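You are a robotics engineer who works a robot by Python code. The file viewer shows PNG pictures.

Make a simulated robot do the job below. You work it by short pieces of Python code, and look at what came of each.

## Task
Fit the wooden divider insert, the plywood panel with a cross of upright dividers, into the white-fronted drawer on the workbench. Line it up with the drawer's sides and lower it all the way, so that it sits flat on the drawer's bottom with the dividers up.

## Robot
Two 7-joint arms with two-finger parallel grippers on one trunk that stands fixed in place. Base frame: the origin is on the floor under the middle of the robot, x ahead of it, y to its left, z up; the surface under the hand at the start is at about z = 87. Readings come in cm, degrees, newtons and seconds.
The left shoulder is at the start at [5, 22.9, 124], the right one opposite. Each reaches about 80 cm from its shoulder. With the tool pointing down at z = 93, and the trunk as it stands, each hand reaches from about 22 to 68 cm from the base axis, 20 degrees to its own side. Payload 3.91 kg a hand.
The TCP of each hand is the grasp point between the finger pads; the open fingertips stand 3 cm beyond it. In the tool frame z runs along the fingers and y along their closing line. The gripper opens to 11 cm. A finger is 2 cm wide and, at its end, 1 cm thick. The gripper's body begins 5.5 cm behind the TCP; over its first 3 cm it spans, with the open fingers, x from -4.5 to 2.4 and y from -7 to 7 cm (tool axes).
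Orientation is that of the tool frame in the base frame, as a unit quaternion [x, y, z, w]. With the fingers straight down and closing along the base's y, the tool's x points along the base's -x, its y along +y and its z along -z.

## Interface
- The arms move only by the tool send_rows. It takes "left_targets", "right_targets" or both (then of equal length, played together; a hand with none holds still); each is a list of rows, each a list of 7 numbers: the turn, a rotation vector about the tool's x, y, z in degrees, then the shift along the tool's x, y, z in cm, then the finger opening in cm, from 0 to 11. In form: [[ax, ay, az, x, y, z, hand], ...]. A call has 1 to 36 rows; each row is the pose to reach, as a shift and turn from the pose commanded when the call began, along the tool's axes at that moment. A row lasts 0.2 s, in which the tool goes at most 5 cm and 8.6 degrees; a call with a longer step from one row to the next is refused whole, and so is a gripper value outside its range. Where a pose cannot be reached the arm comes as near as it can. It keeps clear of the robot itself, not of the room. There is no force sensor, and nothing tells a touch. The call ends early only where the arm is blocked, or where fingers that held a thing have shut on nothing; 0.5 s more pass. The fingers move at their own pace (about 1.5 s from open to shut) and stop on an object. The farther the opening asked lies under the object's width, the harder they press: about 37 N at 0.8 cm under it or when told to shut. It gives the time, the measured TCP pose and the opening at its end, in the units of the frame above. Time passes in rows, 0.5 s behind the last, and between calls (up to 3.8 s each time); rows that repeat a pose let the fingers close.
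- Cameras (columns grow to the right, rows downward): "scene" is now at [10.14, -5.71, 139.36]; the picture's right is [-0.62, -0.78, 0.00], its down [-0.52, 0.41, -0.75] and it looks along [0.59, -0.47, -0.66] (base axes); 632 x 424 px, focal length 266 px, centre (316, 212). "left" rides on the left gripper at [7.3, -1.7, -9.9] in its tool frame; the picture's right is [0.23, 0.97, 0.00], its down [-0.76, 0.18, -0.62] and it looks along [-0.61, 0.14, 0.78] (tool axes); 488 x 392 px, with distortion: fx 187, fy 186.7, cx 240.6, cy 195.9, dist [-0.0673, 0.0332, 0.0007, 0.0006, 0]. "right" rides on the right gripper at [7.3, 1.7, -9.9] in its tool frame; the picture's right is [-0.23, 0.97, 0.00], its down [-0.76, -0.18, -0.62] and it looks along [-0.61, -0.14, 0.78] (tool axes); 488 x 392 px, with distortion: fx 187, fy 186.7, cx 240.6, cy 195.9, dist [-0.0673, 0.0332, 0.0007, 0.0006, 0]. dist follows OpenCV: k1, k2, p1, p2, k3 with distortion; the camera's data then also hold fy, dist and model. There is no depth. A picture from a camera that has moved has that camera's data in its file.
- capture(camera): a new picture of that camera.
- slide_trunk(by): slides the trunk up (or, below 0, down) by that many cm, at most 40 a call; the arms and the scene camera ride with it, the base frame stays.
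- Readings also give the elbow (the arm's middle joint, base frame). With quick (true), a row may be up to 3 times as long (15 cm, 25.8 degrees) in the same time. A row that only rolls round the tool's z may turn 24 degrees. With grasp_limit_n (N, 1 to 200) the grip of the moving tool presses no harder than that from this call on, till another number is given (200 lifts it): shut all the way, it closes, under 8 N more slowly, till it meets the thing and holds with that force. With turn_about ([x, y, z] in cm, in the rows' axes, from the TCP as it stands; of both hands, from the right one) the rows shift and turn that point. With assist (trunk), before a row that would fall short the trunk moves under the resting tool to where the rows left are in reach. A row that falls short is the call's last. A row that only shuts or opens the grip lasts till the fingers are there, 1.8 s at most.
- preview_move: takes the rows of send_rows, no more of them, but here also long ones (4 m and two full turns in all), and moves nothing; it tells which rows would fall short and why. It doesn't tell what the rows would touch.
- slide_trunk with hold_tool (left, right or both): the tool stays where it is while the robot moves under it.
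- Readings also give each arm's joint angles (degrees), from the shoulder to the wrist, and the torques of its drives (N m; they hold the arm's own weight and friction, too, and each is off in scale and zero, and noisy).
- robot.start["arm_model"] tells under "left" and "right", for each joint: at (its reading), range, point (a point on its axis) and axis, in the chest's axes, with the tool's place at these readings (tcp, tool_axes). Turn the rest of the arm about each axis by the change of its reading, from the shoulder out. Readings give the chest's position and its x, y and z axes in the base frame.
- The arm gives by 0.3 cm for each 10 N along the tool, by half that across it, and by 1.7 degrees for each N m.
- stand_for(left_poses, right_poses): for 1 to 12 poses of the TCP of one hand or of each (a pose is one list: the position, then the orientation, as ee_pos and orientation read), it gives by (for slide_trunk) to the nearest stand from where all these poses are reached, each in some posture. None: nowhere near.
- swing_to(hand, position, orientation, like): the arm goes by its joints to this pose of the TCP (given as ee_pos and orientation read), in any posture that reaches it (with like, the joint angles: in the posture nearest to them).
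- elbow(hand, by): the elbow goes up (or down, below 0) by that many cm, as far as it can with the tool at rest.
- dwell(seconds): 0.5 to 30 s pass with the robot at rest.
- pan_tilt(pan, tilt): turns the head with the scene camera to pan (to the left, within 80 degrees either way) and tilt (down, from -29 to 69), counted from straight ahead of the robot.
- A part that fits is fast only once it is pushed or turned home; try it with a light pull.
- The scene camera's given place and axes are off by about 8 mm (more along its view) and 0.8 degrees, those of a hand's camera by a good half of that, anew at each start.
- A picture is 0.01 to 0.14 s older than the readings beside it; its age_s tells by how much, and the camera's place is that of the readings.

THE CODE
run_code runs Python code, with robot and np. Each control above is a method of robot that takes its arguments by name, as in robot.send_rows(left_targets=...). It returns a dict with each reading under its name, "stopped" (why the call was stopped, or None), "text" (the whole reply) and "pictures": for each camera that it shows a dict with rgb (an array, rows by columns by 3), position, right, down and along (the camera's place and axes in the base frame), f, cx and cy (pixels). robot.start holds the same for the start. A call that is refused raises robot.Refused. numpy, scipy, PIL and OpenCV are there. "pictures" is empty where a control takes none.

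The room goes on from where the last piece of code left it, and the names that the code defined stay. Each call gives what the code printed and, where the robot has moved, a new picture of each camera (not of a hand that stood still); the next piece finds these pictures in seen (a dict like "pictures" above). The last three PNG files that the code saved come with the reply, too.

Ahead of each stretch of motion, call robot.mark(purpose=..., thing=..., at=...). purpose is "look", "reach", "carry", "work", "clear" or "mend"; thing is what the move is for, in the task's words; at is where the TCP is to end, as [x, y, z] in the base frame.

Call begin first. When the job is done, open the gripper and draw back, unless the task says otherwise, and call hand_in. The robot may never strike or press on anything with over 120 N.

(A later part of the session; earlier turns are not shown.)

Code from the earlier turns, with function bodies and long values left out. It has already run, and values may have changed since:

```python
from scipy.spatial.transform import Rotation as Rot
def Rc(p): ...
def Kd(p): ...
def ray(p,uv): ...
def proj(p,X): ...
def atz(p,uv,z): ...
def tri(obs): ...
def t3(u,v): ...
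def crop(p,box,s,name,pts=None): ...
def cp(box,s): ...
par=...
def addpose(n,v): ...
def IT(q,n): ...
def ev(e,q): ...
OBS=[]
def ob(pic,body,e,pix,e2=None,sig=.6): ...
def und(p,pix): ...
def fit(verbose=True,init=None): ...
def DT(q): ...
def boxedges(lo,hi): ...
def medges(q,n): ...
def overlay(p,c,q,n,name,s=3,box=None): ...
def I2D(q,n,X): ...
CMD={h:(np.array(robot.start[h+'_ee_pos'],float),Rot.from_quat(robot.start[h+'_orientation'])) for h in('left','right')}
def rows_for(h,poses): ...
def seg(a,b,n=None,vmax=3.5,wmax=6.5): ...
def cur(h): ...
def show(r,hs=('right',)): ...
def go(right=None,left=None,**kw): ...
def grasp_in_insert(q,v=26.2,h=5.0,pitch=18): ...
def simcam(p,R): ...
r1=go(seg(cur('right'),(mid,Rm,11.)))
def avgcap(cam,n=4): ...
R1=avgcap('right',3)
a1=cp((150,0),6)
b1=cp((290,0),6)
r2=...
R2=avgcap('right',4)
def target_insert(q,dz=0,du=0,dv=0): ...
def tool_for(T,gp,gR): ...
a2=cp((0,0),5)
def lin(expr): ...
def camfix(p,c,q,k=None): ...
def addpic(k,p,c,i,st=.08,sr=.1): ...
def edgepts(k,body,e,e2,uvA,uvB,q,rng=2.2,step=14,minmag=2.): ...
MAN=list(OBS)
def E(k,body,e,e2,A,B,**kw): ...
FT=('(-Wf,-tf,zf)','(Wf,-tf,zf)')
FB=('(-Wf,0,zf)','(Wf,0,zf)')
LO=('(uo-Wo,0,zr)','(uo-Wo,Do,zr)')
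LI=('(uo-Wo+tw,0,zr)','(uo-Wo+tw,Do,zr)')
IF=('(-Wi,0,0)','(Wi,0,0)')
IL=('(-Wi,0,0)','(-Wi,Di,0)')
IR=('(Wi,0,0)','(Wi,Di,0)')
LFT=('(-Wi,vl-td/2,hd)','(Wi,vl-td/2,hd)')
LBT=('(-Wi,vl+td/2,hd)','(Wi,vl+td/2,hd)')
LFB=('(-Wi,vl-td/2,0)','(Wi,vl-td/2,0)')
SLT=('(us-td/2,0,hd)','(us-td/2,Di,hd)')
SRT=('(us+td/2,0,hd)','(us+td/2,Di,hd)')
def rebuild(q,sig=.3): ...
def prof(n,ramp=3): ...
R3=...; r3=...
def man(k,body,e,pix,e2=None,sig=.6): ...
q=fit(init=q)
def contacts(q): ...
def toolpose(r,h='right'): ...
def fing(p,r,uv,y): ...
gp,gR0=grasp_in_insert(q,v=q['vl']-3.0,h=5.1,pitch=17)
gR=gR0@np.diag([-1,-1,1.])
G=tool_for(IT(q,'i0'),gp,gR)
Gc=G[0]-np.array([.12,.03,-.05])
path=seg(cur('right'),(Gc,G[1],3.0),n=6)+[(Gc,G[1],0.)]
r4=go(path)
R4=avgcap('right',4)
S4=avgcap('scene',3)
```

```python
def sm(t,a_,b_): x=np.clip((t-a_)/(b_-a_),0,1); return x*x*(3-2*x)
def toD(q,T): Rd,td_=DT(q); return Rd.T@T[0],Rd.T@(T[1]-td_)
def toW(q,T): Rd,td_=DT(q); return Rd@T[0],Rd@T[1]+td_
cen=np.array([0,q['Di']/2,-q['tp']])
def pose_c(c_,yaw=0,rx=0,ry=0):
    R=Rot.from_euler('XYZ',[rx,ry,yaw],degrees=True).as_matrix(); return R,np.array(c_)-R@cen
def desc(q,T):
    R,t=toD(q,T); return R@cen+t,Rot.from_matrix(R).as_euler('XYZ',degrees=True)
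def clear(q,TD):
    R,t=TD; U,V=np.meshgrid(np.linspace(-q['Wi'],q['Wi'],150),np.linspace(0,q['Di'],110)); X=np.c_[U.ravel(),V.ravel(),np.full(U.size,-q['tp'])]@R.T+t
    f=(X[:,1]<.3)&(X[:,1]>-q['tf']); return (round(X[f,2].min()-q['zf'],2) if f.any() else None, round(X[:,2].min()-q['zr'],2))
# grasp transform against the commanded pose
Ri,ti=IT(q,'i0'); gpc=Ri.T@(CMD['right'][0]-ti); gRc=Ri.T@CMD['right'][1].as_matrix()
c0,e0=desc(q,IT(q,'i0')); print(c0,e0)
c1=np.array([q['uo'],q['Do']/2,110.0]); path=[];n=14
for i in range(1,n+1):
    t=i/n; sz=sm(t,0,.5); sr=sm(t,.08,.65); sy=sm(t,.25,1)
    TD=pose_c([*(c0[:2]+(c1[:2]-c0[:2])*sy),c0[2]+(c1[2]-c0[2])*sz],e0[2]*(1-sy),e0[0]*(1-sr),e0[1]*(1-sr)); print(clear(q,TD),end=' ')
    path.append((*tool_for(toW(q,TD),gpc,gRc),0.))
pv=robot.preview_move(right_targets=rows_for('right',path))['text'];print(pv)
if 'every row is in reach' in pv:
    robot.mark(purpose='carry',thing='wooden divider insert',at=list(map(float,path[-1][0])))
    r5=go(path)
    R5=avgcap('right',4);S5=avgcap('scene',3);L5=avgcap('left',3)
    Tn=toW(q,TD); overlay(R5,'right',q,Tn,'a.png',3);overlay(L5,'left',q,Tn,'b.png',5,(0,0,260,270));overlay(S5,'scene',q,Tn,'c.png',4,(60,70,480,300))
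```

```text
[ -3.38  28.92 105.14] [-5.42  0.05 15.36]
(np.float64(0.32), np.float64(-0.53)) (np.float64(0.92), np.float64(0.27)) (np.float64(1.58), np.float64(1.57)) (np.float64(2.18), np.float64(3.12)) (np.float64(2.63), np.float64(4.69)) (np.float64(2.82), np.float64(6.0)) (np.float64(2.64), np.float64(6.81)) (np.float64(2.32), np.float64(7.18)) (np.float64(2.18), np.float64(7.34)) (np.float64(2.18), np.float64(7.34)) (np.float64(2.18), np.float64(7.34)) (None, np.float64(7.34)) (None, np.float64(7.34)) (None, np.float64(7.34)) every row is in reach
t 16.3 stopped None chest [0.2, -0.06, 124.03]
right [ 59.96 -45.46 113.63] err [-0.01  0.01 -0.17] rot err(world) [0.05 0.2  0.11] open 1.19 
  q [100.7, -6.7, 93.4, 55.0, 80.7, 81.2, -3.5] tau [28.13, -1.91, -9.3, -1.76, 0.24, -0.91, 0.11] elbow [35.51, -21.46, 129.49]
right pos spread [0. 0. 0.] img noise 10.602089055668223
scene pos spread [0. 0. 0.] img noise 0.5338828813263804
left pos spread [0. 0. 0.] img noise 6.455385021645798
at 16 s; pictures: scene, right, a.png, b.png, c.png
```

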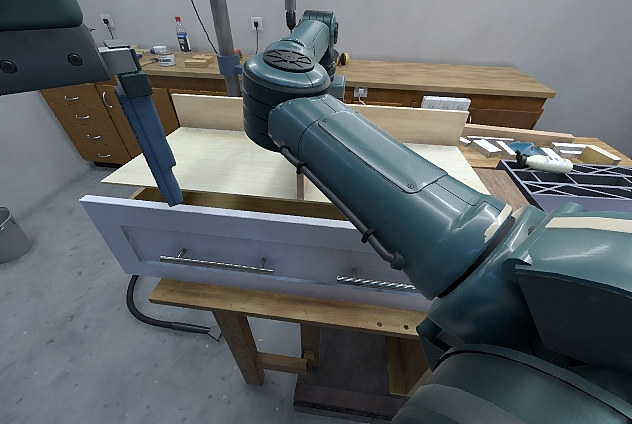

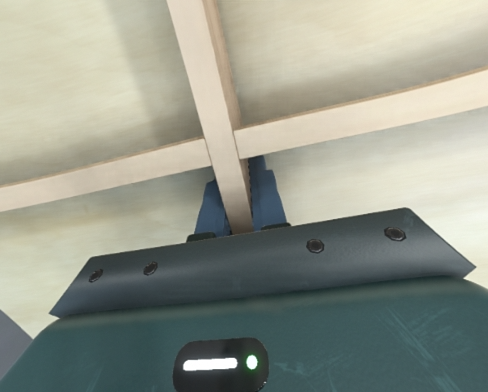

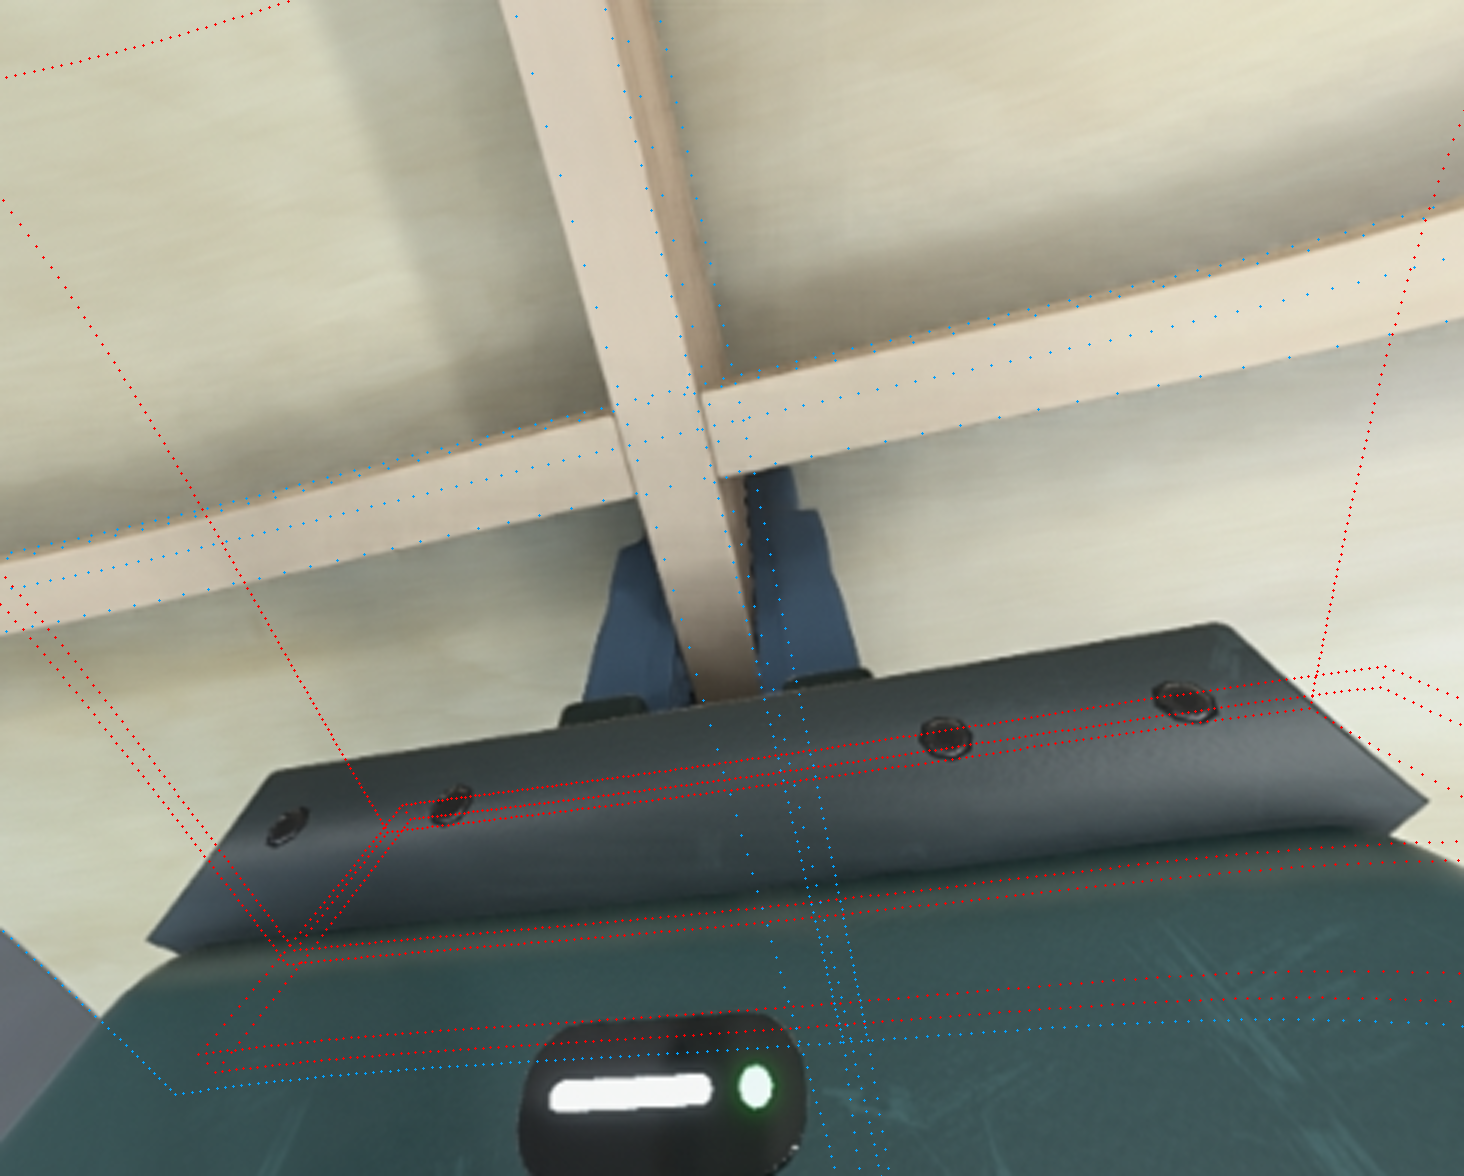

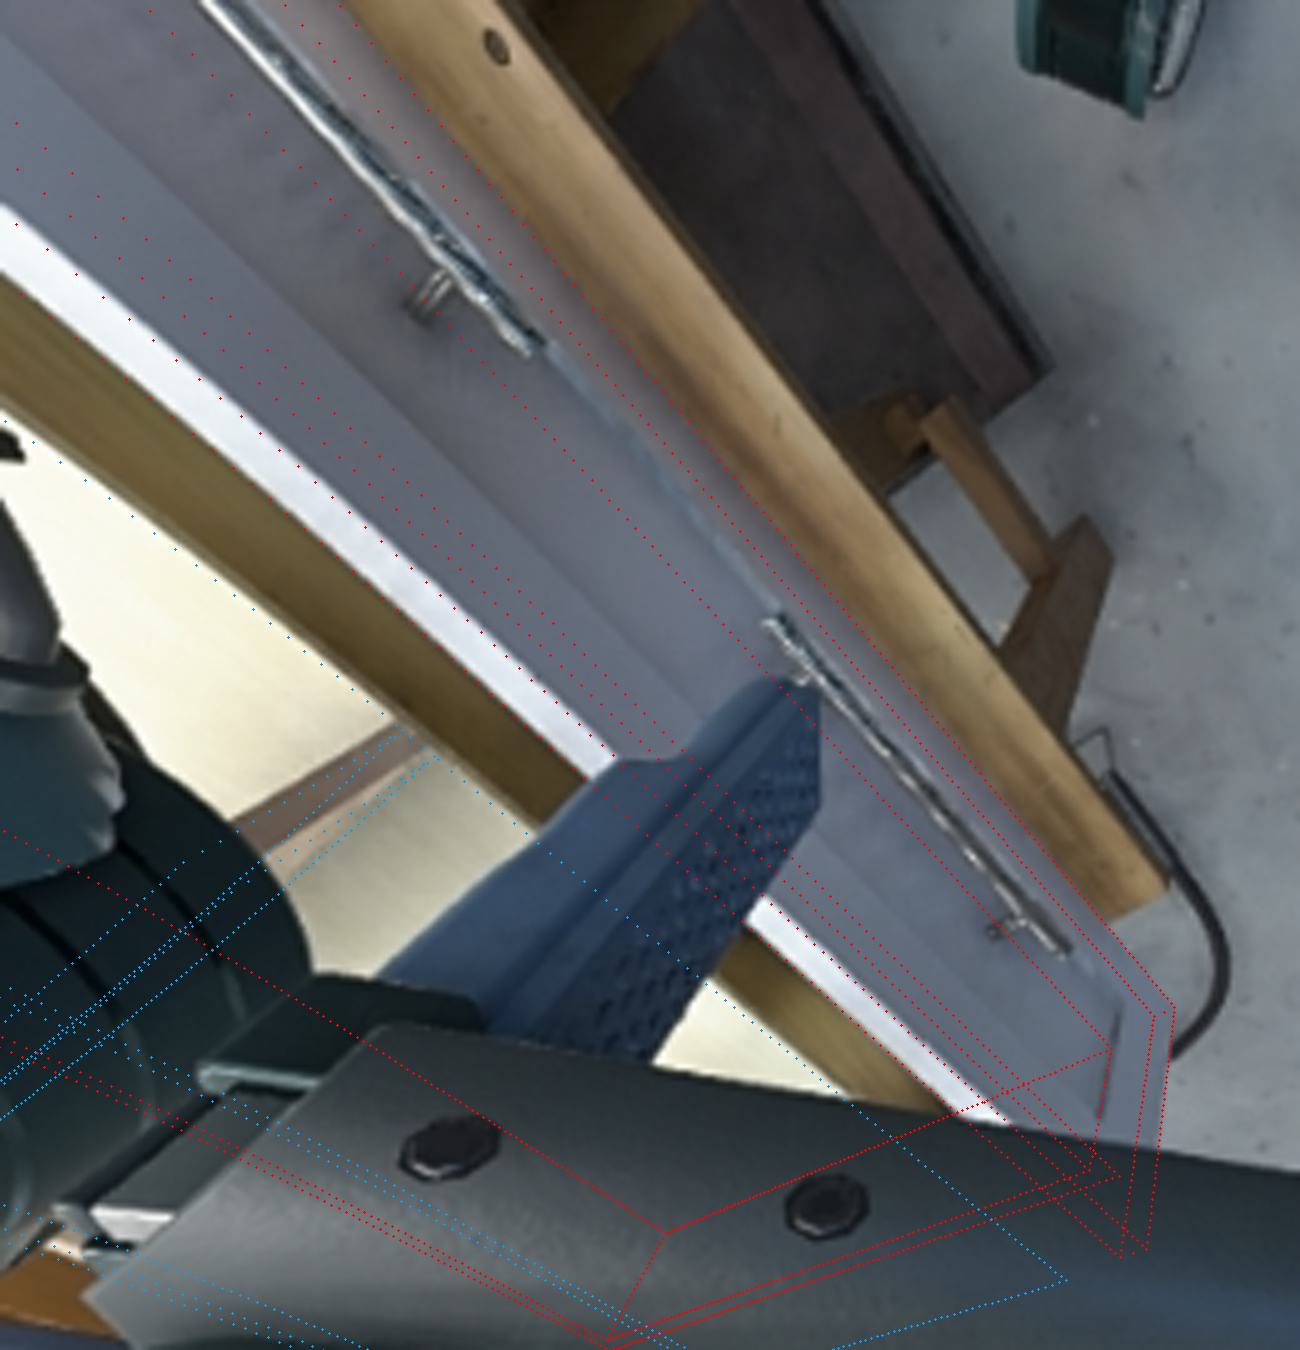

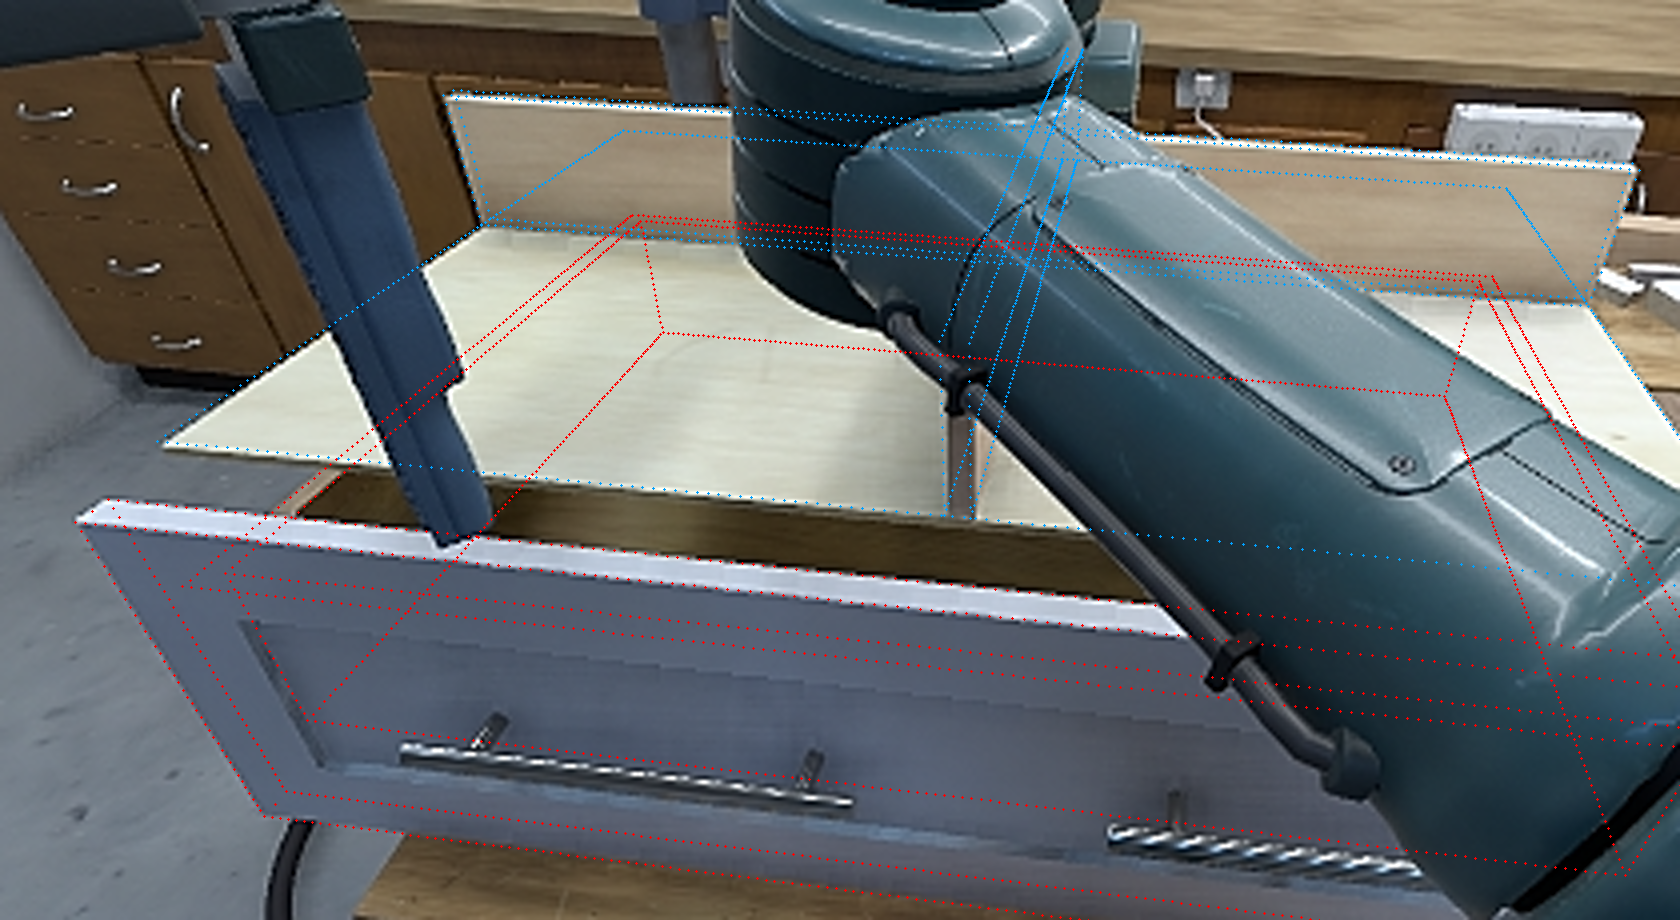

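```python
def setpose(n,T):
    e_=Rot.from_matrix(T[0]).as_euler('ZXY',degrees=True); addpose(n,[*T[1],*e_])
def full(q): return {**{n:v[0] for n,v in par.items()},**q}
setpose('i5',(Tn[0],Tn[1]+[0,0,-.15]))
addpic('R4',R4,'right','i0');addpic('R5',R5,'right','i5');addpic('S5',S5,'scene','i5');addpic('L5',L5,'left','i5');addpic('S4',S4,'scene','i0')
print(S4['position'],S5['position'],L5['position'])
s5=cp((60,70),4);l5=cp((0,0),5);s4=cp((60,90),4)
def inhand(k):
    man(k,'I',SLT[0],[t3(503,10),t3(605,390),t3(688,680)],SLT[1]);man(k,'I',SRT[0],[t3(606,10),t3(696,380),t3(760,680)],SRT[1])
    man(k,'I',LFT[0],[t3(10,632),t3(620,500),t3(1450,320)],LFT[1])
    E(k,'I',*SLT,t3(503,10),t3(605,390));E(k,'I',*SLT,t3(655,560),t3(688,680));E(k,'I',*SRT,t3(606,10),t3(696,380))
    E(k,'I',*LFT,t3(10,632),t3(620,500));E(k,'I',*LFT,t3(810,461),t3(1450,320));E(k,'I',*LBT,t3(720,390),t3(1450,212),rng=1.3);E(k,'I',*LBT,t3(10,560),t3(590,420),rng=1.3);E(k,'I',*IL,t3(8,936),t3(90,1008))
inhand('R4');inhand('R5')
man('S5','I','(-Wi,0,0)',s5(162,446));man('S5','I','(-Wi,vl-td/2,0)',s5(480,227));man('S5','I','(-Wi,vl-td/2,hd)',s5(446,99));man('S5','I','(Wi,vl-td/2,0)',s5(1586,303));man('S5','I','(Wi,vl-td/2,hd)',s5(1638,173))
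man('S5','I','(us-td/2,0,0)',s5(949,516));man('S5','I','(us+td/2,0,0)',s5(974,518));man('S5','D','(-Wf,-tf,zf)',s5(76,521));man('S5','D','(-Wf,0,zf)',s5(104,499))
man('L5','I','(us-td/2,0,0)',l5(429,748));man('L5','I','(us+td/2,0,0)',l5(392,720));man('L5','I',IF[0],[l5(10,421),l5(520,819),l5(830,1085)],IF[1]);man('L5','D',FB[0],[l5(10,279),l5(570,765),l5(940,1102)],FB[1])
for k,s_ in (('S5',s5),('S4',s5)):
    E(k,'D',*FT,s_(90,523),s_(420,555));E(k,'D',*FT,s_(500,563),s_(1160,633));E(k,'D',*FB,s_(115,500),s_(410,528));E(k,'D',*FB,s_(500,537),s_(1130,601));E(k,'D','(-Wf,-tf,zf)','(-Wf,0,zf)',s_(82,516),s_(99,503))
E('S4','I',*IF,s4(250,491),s4(1080,458));E('S4','I',*IL,s4(310,408),s4(365,347));E('S4','I',*LFB,s4(470,253),s4(950,249));E('S4','I','(-Wi,vl-td/2,0)','(-Wi,vl-td/2,hd)',s4(416,135),s4(430,185));E('S4','I','(us+td/2,0,0)','(us+td/2,0,hd)',s4(1135,360),s4(1126,445));E('S4','I','(Wi,vl-td/2,0)','(Wi,vl-td/2,hd)',s4(1500,190),s4(1492,218))
E('S5','D',*LO,s5(276,509),s5(322,471));E('S5','D',*LI,s5(298,511),s5(342,473))
E('S5','I',*IF,s5(180,448),s5(370,464));E('S5','I',*IF,s5(500,476),s5(930,514));E('S5','I',*IF,s5(990,520),s5(1075,528));E('S5','I',*IL,s5(180,434),s5(320,338));E('S5','I',*IL,s5(432,261),s5(472,234));E('S5','I',*IR,s5(1595,315),s5(1675,420))
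E('S5','I',*LFB,s5(500,229),s5(720,244));E('S5','I',*LFB,s5(1420,293),s5(1570,302));E('S5','I','(-Wi,vl-td/2,0)','(-Wi,vl-td/2,hd)',s5(450,112),s5(476,212));E('S5','I','(Wi,vl-td/2,0)','(Wi,vl-td/2,hd)',s5(1634,184),s5(1622,212))
E('S5','I',*LBT,s5(465,94),s5(640,104));E('S5','I',*LBT,s5(1250,141),s5(1430,152))
E('L5','D',*FT,l5(10,211),l5(600,742));E('L5','D',*FB,l5(10,279),l5(570,765));E('L5','D',*FT,l5(785,910),l5(985,1100));E('L5','D',*FB,l5(760,932),l5(940,1102));E('L5','I',*IF,l5(30,436),l5(370,702));E('L5','I',*IF,l5(450,765),l5(520,819));E('L5','I',*IF,l5(720,989),l5(830,1085));E('L5','I','(us+td/2,0,0)','(us+td/2,0,hd)',l5(245,817),l5(375,731))
q=full(q); OBS+= [(k,bd,e_,e2,pix,s*1.5) for k,bd,e_,e2,pix,s in MAN if k in('R4','R5','S5','L5')]
q=fit(False,init=q); rebuild(q); q=fit(init=q)
print('gap u',lin('2*(Wo-tw-Wi)'),'gap v',lin('Do-2*tw-Di'))
def offs(q,n):
    R,t=toD(q,IT(q,n)); c_=R@np.array([0,q['Di']/2,-q['tp']])+t
    return np.r_[c_-[q['uo'],q['Do']/2,q['zr']],Rot.from_matrix(R).as_euler('XYZ',degrees=True)]
def offs_sd(q,n):
    J=np.array([(offs({**q,m:q[m]+1e-3},n)-offs(q,n))/1e-3 for m in fit.names]); return np.sqrt(np.diag(J.T@fit.cov@J))
print(offs(q,'i5'),offs_sd(q,'i5')); print(contacts(q))
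```

```text
[ 10.14  -5.7  139.4 ] [ 10.31  -5.83 139.37] [ 21.6   -2.99 140.53]
no edge S0 (-Wi,vl-td/2,hd) (Wi,vl-td/2,hd)
dx 38.90±0.08; dy -26.59±0.07; dyaw -135.02±0.13; Wf 42.59±0.10; tf 1.88±0.01; zf 107.70±0.27; zb 86.62±0.35; Wo 37.92±0.10; tw 1.33±0.02; zr 102.54±0.29; Do 54.53±0.16; zfl 91.77±0.80; uo -3.43±0.07; Wi 36.45±0.09; Di 51.61±0.14; tp 0.47±0.09; td 1.17±0.01; hd 8.35±0.03; us 1.73±0.04; vl 29.48±0.07; zbench 86.84±0.32; h0 6.11±0.10; h1 28.84±0.14; hv -4.27±0.08; hz 96.84±0.30; i0x 39.41±0.07; i0y -32.01±0.07; i0z 107.57±0.27; i0yaw -119.47±0.13; i0rx -8.83±0.08; i0ry 2.46±0.06; scenetx 0.06±0.16; scenerx 0.21±0.11; scenety -0.61±0.20; scenery -0.02±0.13; scenetz 0.27±0.23; scenerz 1.29±0.12; lefttx 0.27±0.16; leftrx 0.47±0.18; leftty 0.10±0.20; leftry -0.23±0.16; lefttz 0.21±0.26; leftrz 0.34±0.16; righttx -0.07±0.06; rightrx -0.06±0.08; rightty 0.06±0.17; rightry -0.10±0.09; righttz 0.65±0.21; rightrz -0.27±0.12; bx 56.71±0.26; by 3.15±0.20; b1x 22.46±0.14; b1y -32.61±0.16; b2x 18.77±0.16; b2y -36.46±0.18; drx -3.76±0.12; dry -0.04±0.06; ku 33.27±0.16; kv 12.34±0.18; S0_tx 0.00±0.07; S0_rx 0.00±0.07; S0_ty -0.00±0.06; S0_ry 0.01±0.07; S0_tz -0.00±0.06; S0_rz -0.00±0.06; L0_tx 0.02±0.07; L0_rx 0.01±0.09; L0_ty -0.05±0.07; L0_ry 0.01±0.09; L0_tz -0.02±0.08; L0_rz -0.05±0.08; R0_tx 0.01±0.06; R0_rx -0.07±0.08; R0_ty -0.04±0.07; R0_ry 0.01±0.07; R0_tz -0.01±0.06; R0_rz -0.08±0.06; R1_tx 0.04±0.06; R1_rx 0.05±0.08; R1_ty 0.06±0.06; R1_ry -0.01±0.06; R1_tz 0.02±0.05; R1_rz -0.10±0.06; R2_tx -0.04±0.07; R2_rx 0.04±0.08; R2_ty 0.05±0.07; R2_ry 0.04±0.06; R2_tz -0.06±0.06; R2_rz 0.05±0.06; R3_tx -0.05±0.06; R3_rx 0.02±0.08; R3_ty -0.03±0.05; R3_ry 0.03±0.07; R3_tz 0.08±0.05; R3_rz 0.07±0.06; k2u -2.03±0.09; k2v 28.19±0.11; i5x 42.34±0.10; i5y -25.41±0.09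; i5z 110.14±0.27; i5yaw -134.83±0.15; i5rx -3.72±0.12; i5ry -0.18±0.08; R4_tx -0.04±0.06; R4_rx -0.01±0.09; R4_ty 0.01±0.05; R4_ry -0.01±0.07; R4_tz -0.02±0.05; R4_rz -0.00±0.06; R5_tx 0.10±0.07; R5_rx -0.04±0.09; R5_ty -0.04±0.07; R5_ry -0.07±0.08; R5_tz 0.01±0.06; R5_rz 0.03±0.09; S5_tx -0.00±0.07; S5_rx 0.00±0.08; S5_ty -0.01±0.06; S5_ry -0.01±0.07; S5_tz 0.01±0.07; S5_rz 0.02±0.06; L5_tx -0.00±0.07; L5_rx 0.02±0.09; L5_ty 0.05±0.08; L5_ry -0.03±0.09; L5_tz 0.02±0.08; L5_rz 0.07±0.09; S4_tx 0.00±0.07; S4_rx -0.00±0.07; S4_ty 0.00±0.06; S4_ry 0.00±0.07; S4_tz -0.01±0.06; S4_rz 0.00±0.06
  res S0 (-Wi,vl-td/2,hd) (Wi,vl-td/2,hd) [-0.92]
  res S4 (-Wf,0,zf) (Wf,0,zf) [-0.07  0.04 -0.05  1.91]
  res S4 (-Wf,0,zf) (Wf,0,zf) [ 1.16 -1.94 -0.07 -0.1  -0.1  -0.1  -0.04]
cost 121.97312617359898 1130
gap u (0.2635307536563829, 0.13307623343882544) gap v (0.25676738194850657, 0.10495219089485)
[ 0.08 -0.01  7.24  0.04 -0.15  0.19] [0.09 0.09 0.13 0.15 0.07 0.09]
{'frontL': np.float64(0.09726388786963014), 'frontF': np.float64(0.07738088361188034), 'backR': np.float64(0.04227835339537478), 'backB': np.float64(0.07438322728509661), 'leftB': np.float64(0.9536345565191766), 'rightR': np.float64(2.0158682740641183)}
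at 16 s; pictures: none, as the robot has not moved
```

```python
cen=np.array([0,q['Di']/2,-q['tp']])
def regrip(n):
    global gpc,gRc
    Ri,ti=IT(q,n); gpc=Ri.T@(CMD['right'][0]-ti); gRc=Ri.T@CMD['right'][1].as_matrix()
def TDo(o): return pose_c(np.array(o[:3])+[q['uo'],q['Do']/2,q['zr']],o[5],o[3],o[4])
def tool_o(o,op=0.): return (*tool_for(toW(q,TDo(o)),gpc,gRc),op)
def corners(o):
    R,t=TDo(o); C=np.array([(-q['Wi'],0,-q['tp']),(q['Wi'],0,-q['tp']),(q['Wi'],q['Di'],-q['tp']),(-q['Wi'],q['Di'],-q['tp'])])@R.T+t
    return np.c_[(q['Wo']-q['tw'])-abs(C[:,0]-q['uo']),(q['Do']/2-q['tw'])-abs(C[:,1]-q['Do']/2),C[:,2]-q['zr']]
regrip('i5'); o5=offs(q,'i5'); oA=np.array([.3,.3,.85,1.5,-1.2,0]); print(corners(oA))
n=7; path=[tool_o(o5+(oA-o5)*np.array([sm(i/n,0,.7)]*2+[sm(i/n,0,1)]+[sm(i/n,0,.8)]*3)) for i in range(1,n+1)]
oF=np.array([0,0,q['zfl']-q['zr'],0,0,0])
pv=robot.preview_move(right_targets=rows_for('right',path+[tool_o(oF)]))['text'];print(pv)
if 'every row is in reach' in pv and corners(oA)[0,2]<0:
    robot.mark(purpose='carry',thing='wooden divider insert',at=list(map(float,tool_o(oF)[0])))
    r6=go(path)
    R6=avgcap('right',3);S6=avgcap('scene',3);L6=avgcap('left',3)
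    Tn=toW(q,TDo(oA)); crop(S6,(70,110,330,240),6,'a.png');overlay(L6,'left',q,Tn,'b.png',5,(0,0,260,270));overlay(S6,'scene',q,Tn,'c.png',4,(60,70,480,300))
```

```text
[[ 0.44  0.46 -0.59]
 [-0.16  0.42  0.94]
 [-0.16 -0.14  2.29]
 [ 0.44 -0.18  0.76]]
every row is in reach
t 18.1 stopped None chest [0.22, -0.1, 124.02]
right [ 59.77 -45.57 107.34] err [ 0.06 -0.2  -0.11] rot err(world) [ 0.05  0.32 -0.09] open 1.19 
  q [94.8, -9.2, 95.2, 59.8, 83.7, 74.0, -5.2] tau [27.88, -0.89, -10.44, -1.09, 0.2, -0.98, 0.06] elbow [35.79, -19.75, 126.55]
right pos spread [0. 0. 0.] img noise 6.828575154149035
scene pos spread [0. 0. 0.] img noise 0.5346138068627815
left pos spread [0. 0. 0.] img noise 2.7017286945991774
at 18 s; pictures: scene, right, a.png, b.png, c.png
```

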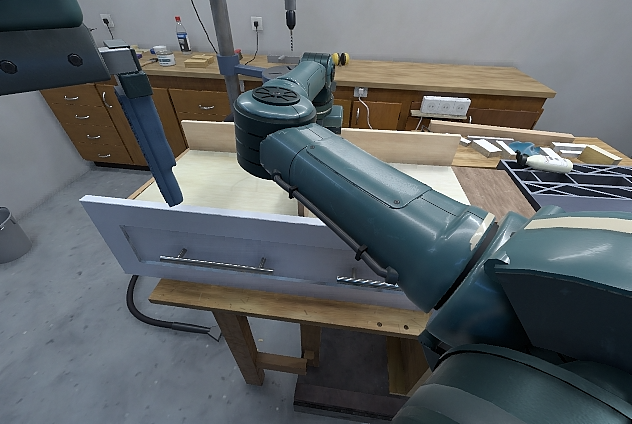

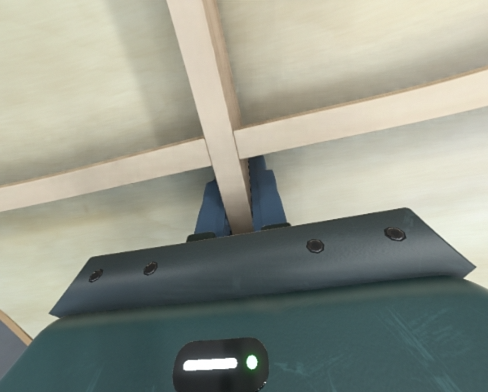

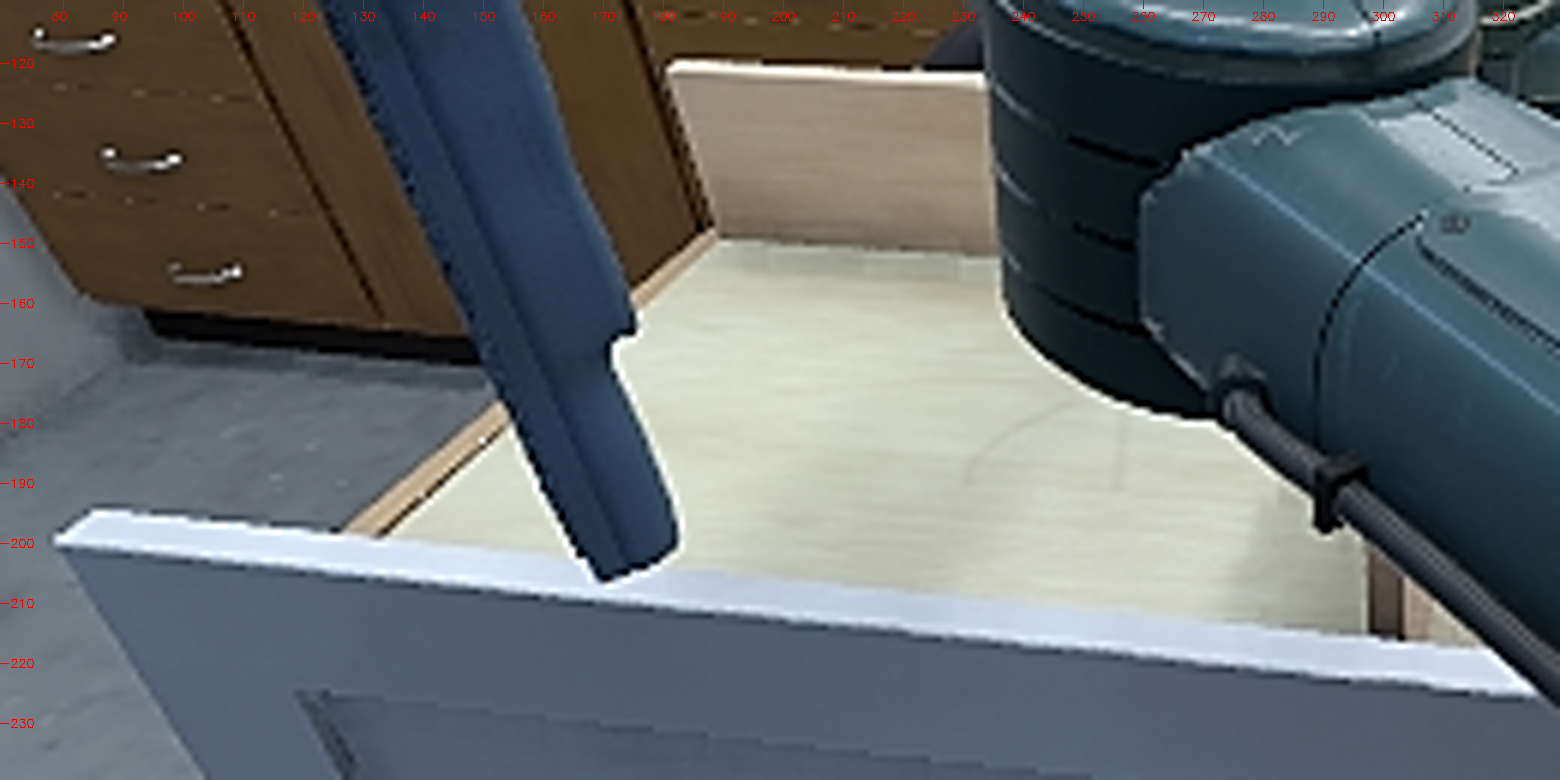

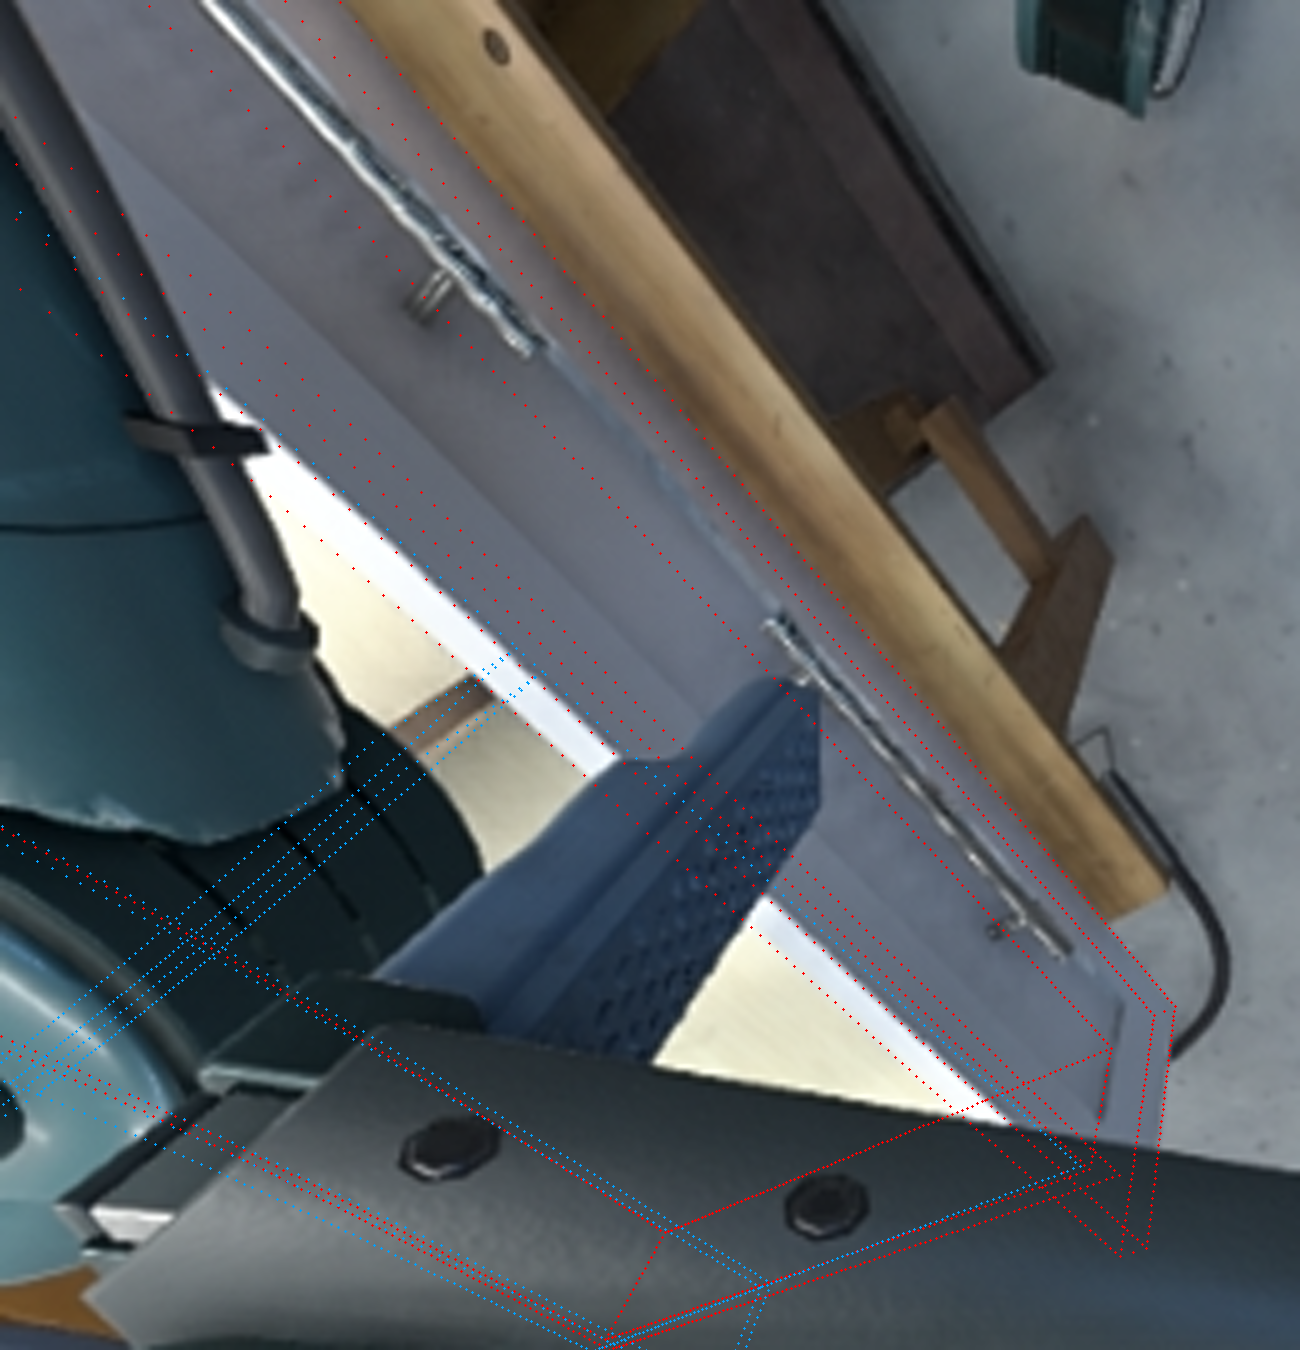

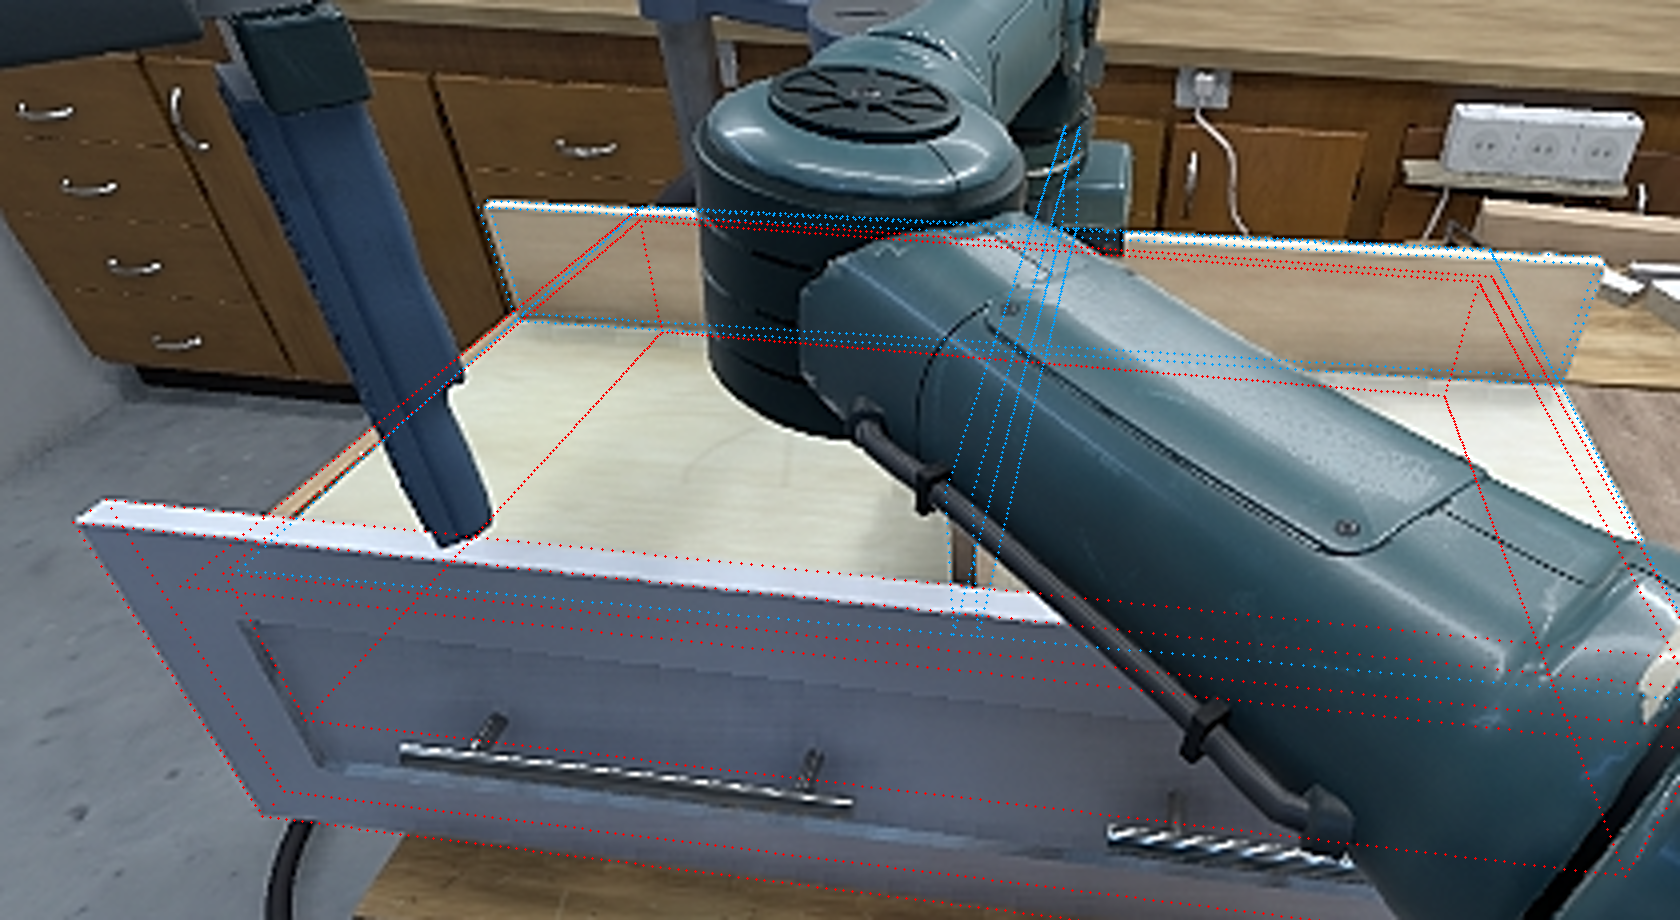

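```python
setpose('i6',Tn);addpic('R6',R6,'right','i6');addpic('S6',S6,'scene','i6');addpic('L6',L6,'left','i6')
inhand('R6'); s6=cp((70,110),6)
E('R6','D',*LO,t3(6,962),t3(70,1035),rng=3)
man('S6','I','(-Wi,vl-td/2,0)',s6(719,238));man('S6','I','(-Wi,vl-td/2,hd)',s6(666,71));man('S6','I','(Wi,vl-td/2,0)',s5(1563,383));man('S6','I','(Wi,vl-td/2,hd)',s5(1604,267));man('S6','D','(-Wf,-tf,zf)',s6(52,543));man('S6','D','(-Wf,0,zf)',s6(95,509))
k='S6'
E(k,'D',*FT,s5(90,523),s5(420,555));E(k,'D',*FT,s5(500,563),s5(1040,621));E(k,'D',*FB,s5(115,500),s5(260,514));E(k,'D',*FB,s5(500,537),s5(930,582));E(k,'D','(-Wf,-tf,zf)','(-Wf,0,zf)',s5(82,516),s5(99,503))
E(k,'D',*LO,s6(350,525),s6(490,410));E(k,'D',*LO,s6(640,287),s6(700,238));E(k,'I',*IL,s6(655,297),s6(708,248),rng=1.3);E(k,'I',*IL,s6(395,532),s6(470,465),rng=1.2);E(k,'I',*IR,s5(1570,398),s5(1636,532))
E(k,'I',*LFB,s6(740,238),s6(980,253));E(k,'I',*LFB,s5(1345,372),s5(1550,382));E(k,'I','(-Wi,vl-td/2,0)','(-Wi,vl-td/2,hd)',s6(670,85),s6(712,218));E(k,'I',*LBT,s6(690,61),s6(910,70));E(k,'I',*LBT,s5(1140,233),s5(1430,247));E(k,'I','(us-td/2,0,0)','(us-td/2,0,hd)',s6(1367,560),s6(1369,625))
k='L6'
E(k,'D',*FT,l5(290,450),l5(600,742));E(k,'D',*FT,l5(785,910),l5(985,1100));E(k,'I','(us+td/2,0,0)','(us+td/2,0,hd)',l5(395,724),l5(465,679))
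for k in('L5','L6'):
    man(k,'D','(h0,hv,hz)',l5(535,353));man(k,'D','(-h0,hv,hz)',l5(773,617));man(k,'D','(-h1,hv,hz)',l5(1066,955));man(k,'W','(b1x,b1y,zbench)',l5(497,46))
q=full(q); OBS+= [(k,bd,e_,e2,pix,s*1.5) for k,bd,e_,e2,pix,s in MAN if k in('R6','S6','L6')]
q=fit(False,init=q); rebuild(q); q=fit(False,init=q)
print('gap u',lin('2*(Wo-tw-Wi)'),'gap v',lin('Do-2*tw-Di'))
print(offs(q,'i5'));o6=offs(q,'i6');print(o6,offs_sd(q,'i6'));cen=np.array([0,q['Di']/2,-q['tp']]);print(corners(o6))
for n,r in(('i0',r4),('i5',r5),('i6',r6)):
    Ri,ti=IT(q,n);p,Rt=toolpose(r);print(n,Ri.T@(p-ti),(Rot.from_matrix(Ri.T@Rt.as_matrix()@gR.T)).as_rotvec(degrees=True))
overlay(R6,'right',q,'i6','a.png',8,(0,280,80,392))
```

```text
no edge S0 (-Wi,vl-td/2,hd) (Wi,vl-td/2,hd)
gap u (0.24243933868734757, 0.11761809403226814) gap v (0.2588388546062319, 0.10146672712367587)
[ 0.03  0.02  7.21  0.06 -0.18  0.16]
[ 0.45  0.44  0.81  1.3  -1.25 -0.24] [0.07 0.08 0.12 0.16 0.07 0.08]
[[ 0.47  0.75 -0.56]
 [-0.21  0.41  1.01]
 [-0.43 -0.13  2.19]
 [ 0.69 -0.48  0.61]]
i0 [ 1.63 26.42  5.12] [-0.26 -0.13  0.12]
i5 [ 1.83 26.34  5.21] [-0.18  0.01 -0.05]
i6 [ 1.73 26.41  5.29] [-0.06 -0.05 -0.04]
at 18 s; pictures: a.png
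```

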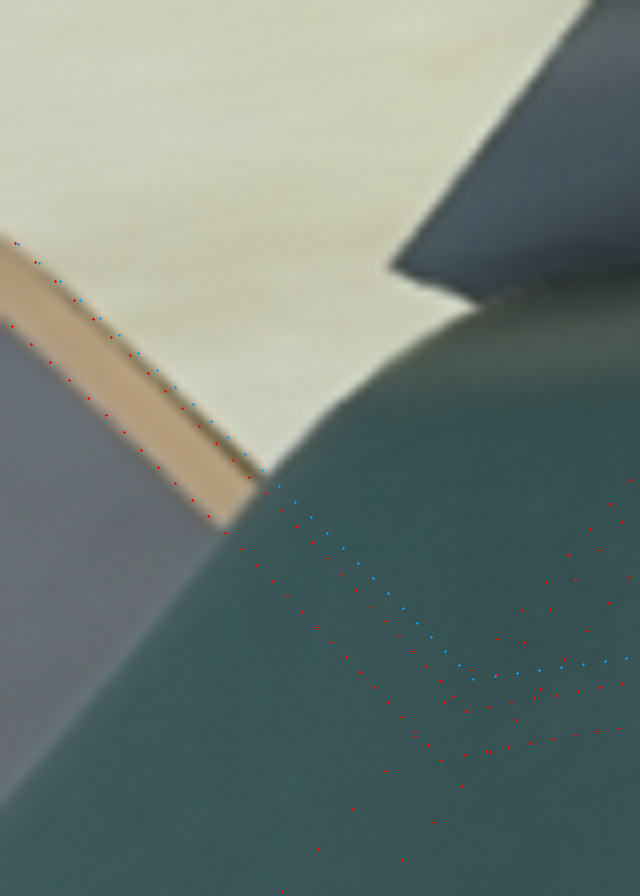

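```python
regrip('i6'); oB=np.array([-.06,-.06,-1.2,.25,-.15,0]); n=10; path=[]
for i in range(1,n+1):
    t=i/n; w=np.array([sm(t,0,.35)]*2+[sm(t,.1,1)]+[sm(t,.35,1)]*2+[sm(t,0,.35)]); o=o6+(oB-o6)*w; path.append(tool_o(o)); print(o,corners(o)[:,2])
robot.mark(purpose='carry',thing='wooden divider insert',at=list(map(float,tool_o(oF)[0])))
r7=go(path)
R7=avgcap('right',3);S7=avgcap('scene',3);L7=avgcap('left',3)
Tn=toW(q,TDo(oB)); crop(S7,(70,110,500,240),4,'a.png');overlay(R7,'right',q,Tn,'b.png',3);overlay(S7,'scene',q,Tn,'c.png',4,(60,70,480,300))
```

```text
[ 0.35  0.34  0.81  1.3  -1.25 -0.19] [-0.56  1.01  2.19  0.61]
[ 0.14  0.14  0.74  1.3  -1.25 -0.1 ] [-0.63  0.95  2.12  0.54]
[-0.03 -0.03  0.56  1.3  -1.25 -0.01] [-0.82  0.76  1.94  0.35]
[-0.06 -0.06  0.29  1.29 -1.23  0.  ] [-1.07  0.49  1.65  0.09]
[-0.06 -0.06 -0.03  1.16 -1.1   0.  ] [-1.25  0.15  1.19 -0.2 ]
[-0.06 -0.06 -0.36  0.96 -0.88  0.  ] [-1.35 -0.23  0.63 -0.49]
[-0.06 -0.06 -0.68  0.72 -0.64  0.  ] [-1.4  -0.6   0.05 -0.76]
[-0.06 -0.06 -0.95  0.49 -0.4   0.  ] [-1.42 -0.91 -0.47 -0.98]
[-0.06 -0.06 -1.13  0.32 -0.22  0.  ] [-1.41 -1.13 -0.85 -1.13]
[-0.06 -0.06 -1.2   0.25 -0.15  0.  ] [-1.41 -1.22 -0.99 -1.18]
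t 20.2 stopped None chest [0.19, -0.1, 124.05]
right [ 59.68 -44.86 105.42] err [ 0.06 -0.14 -0.01] rot err(world) [0.23 0.05 0.1 ] open 1.19 
  q [93.5, -9.7, 96.7, 60.8, 85.4, 72.7, -5.9] tau [26.52, -3.79, -8.65, -1.13, 0.82, -0.24, 0.03] elbow [35.76, -19.64, 125.76]
right pos spread [0. 0. 0.] img noise 6.0103539740210685
scene pos spread [0. 0. 0.] img noise 0.5334099132789651
left pos spread [0. 0. 0.] img noise 2.1757751209168728
at 20 s; pictures: scene, right, a.png, b.png, c.png
```

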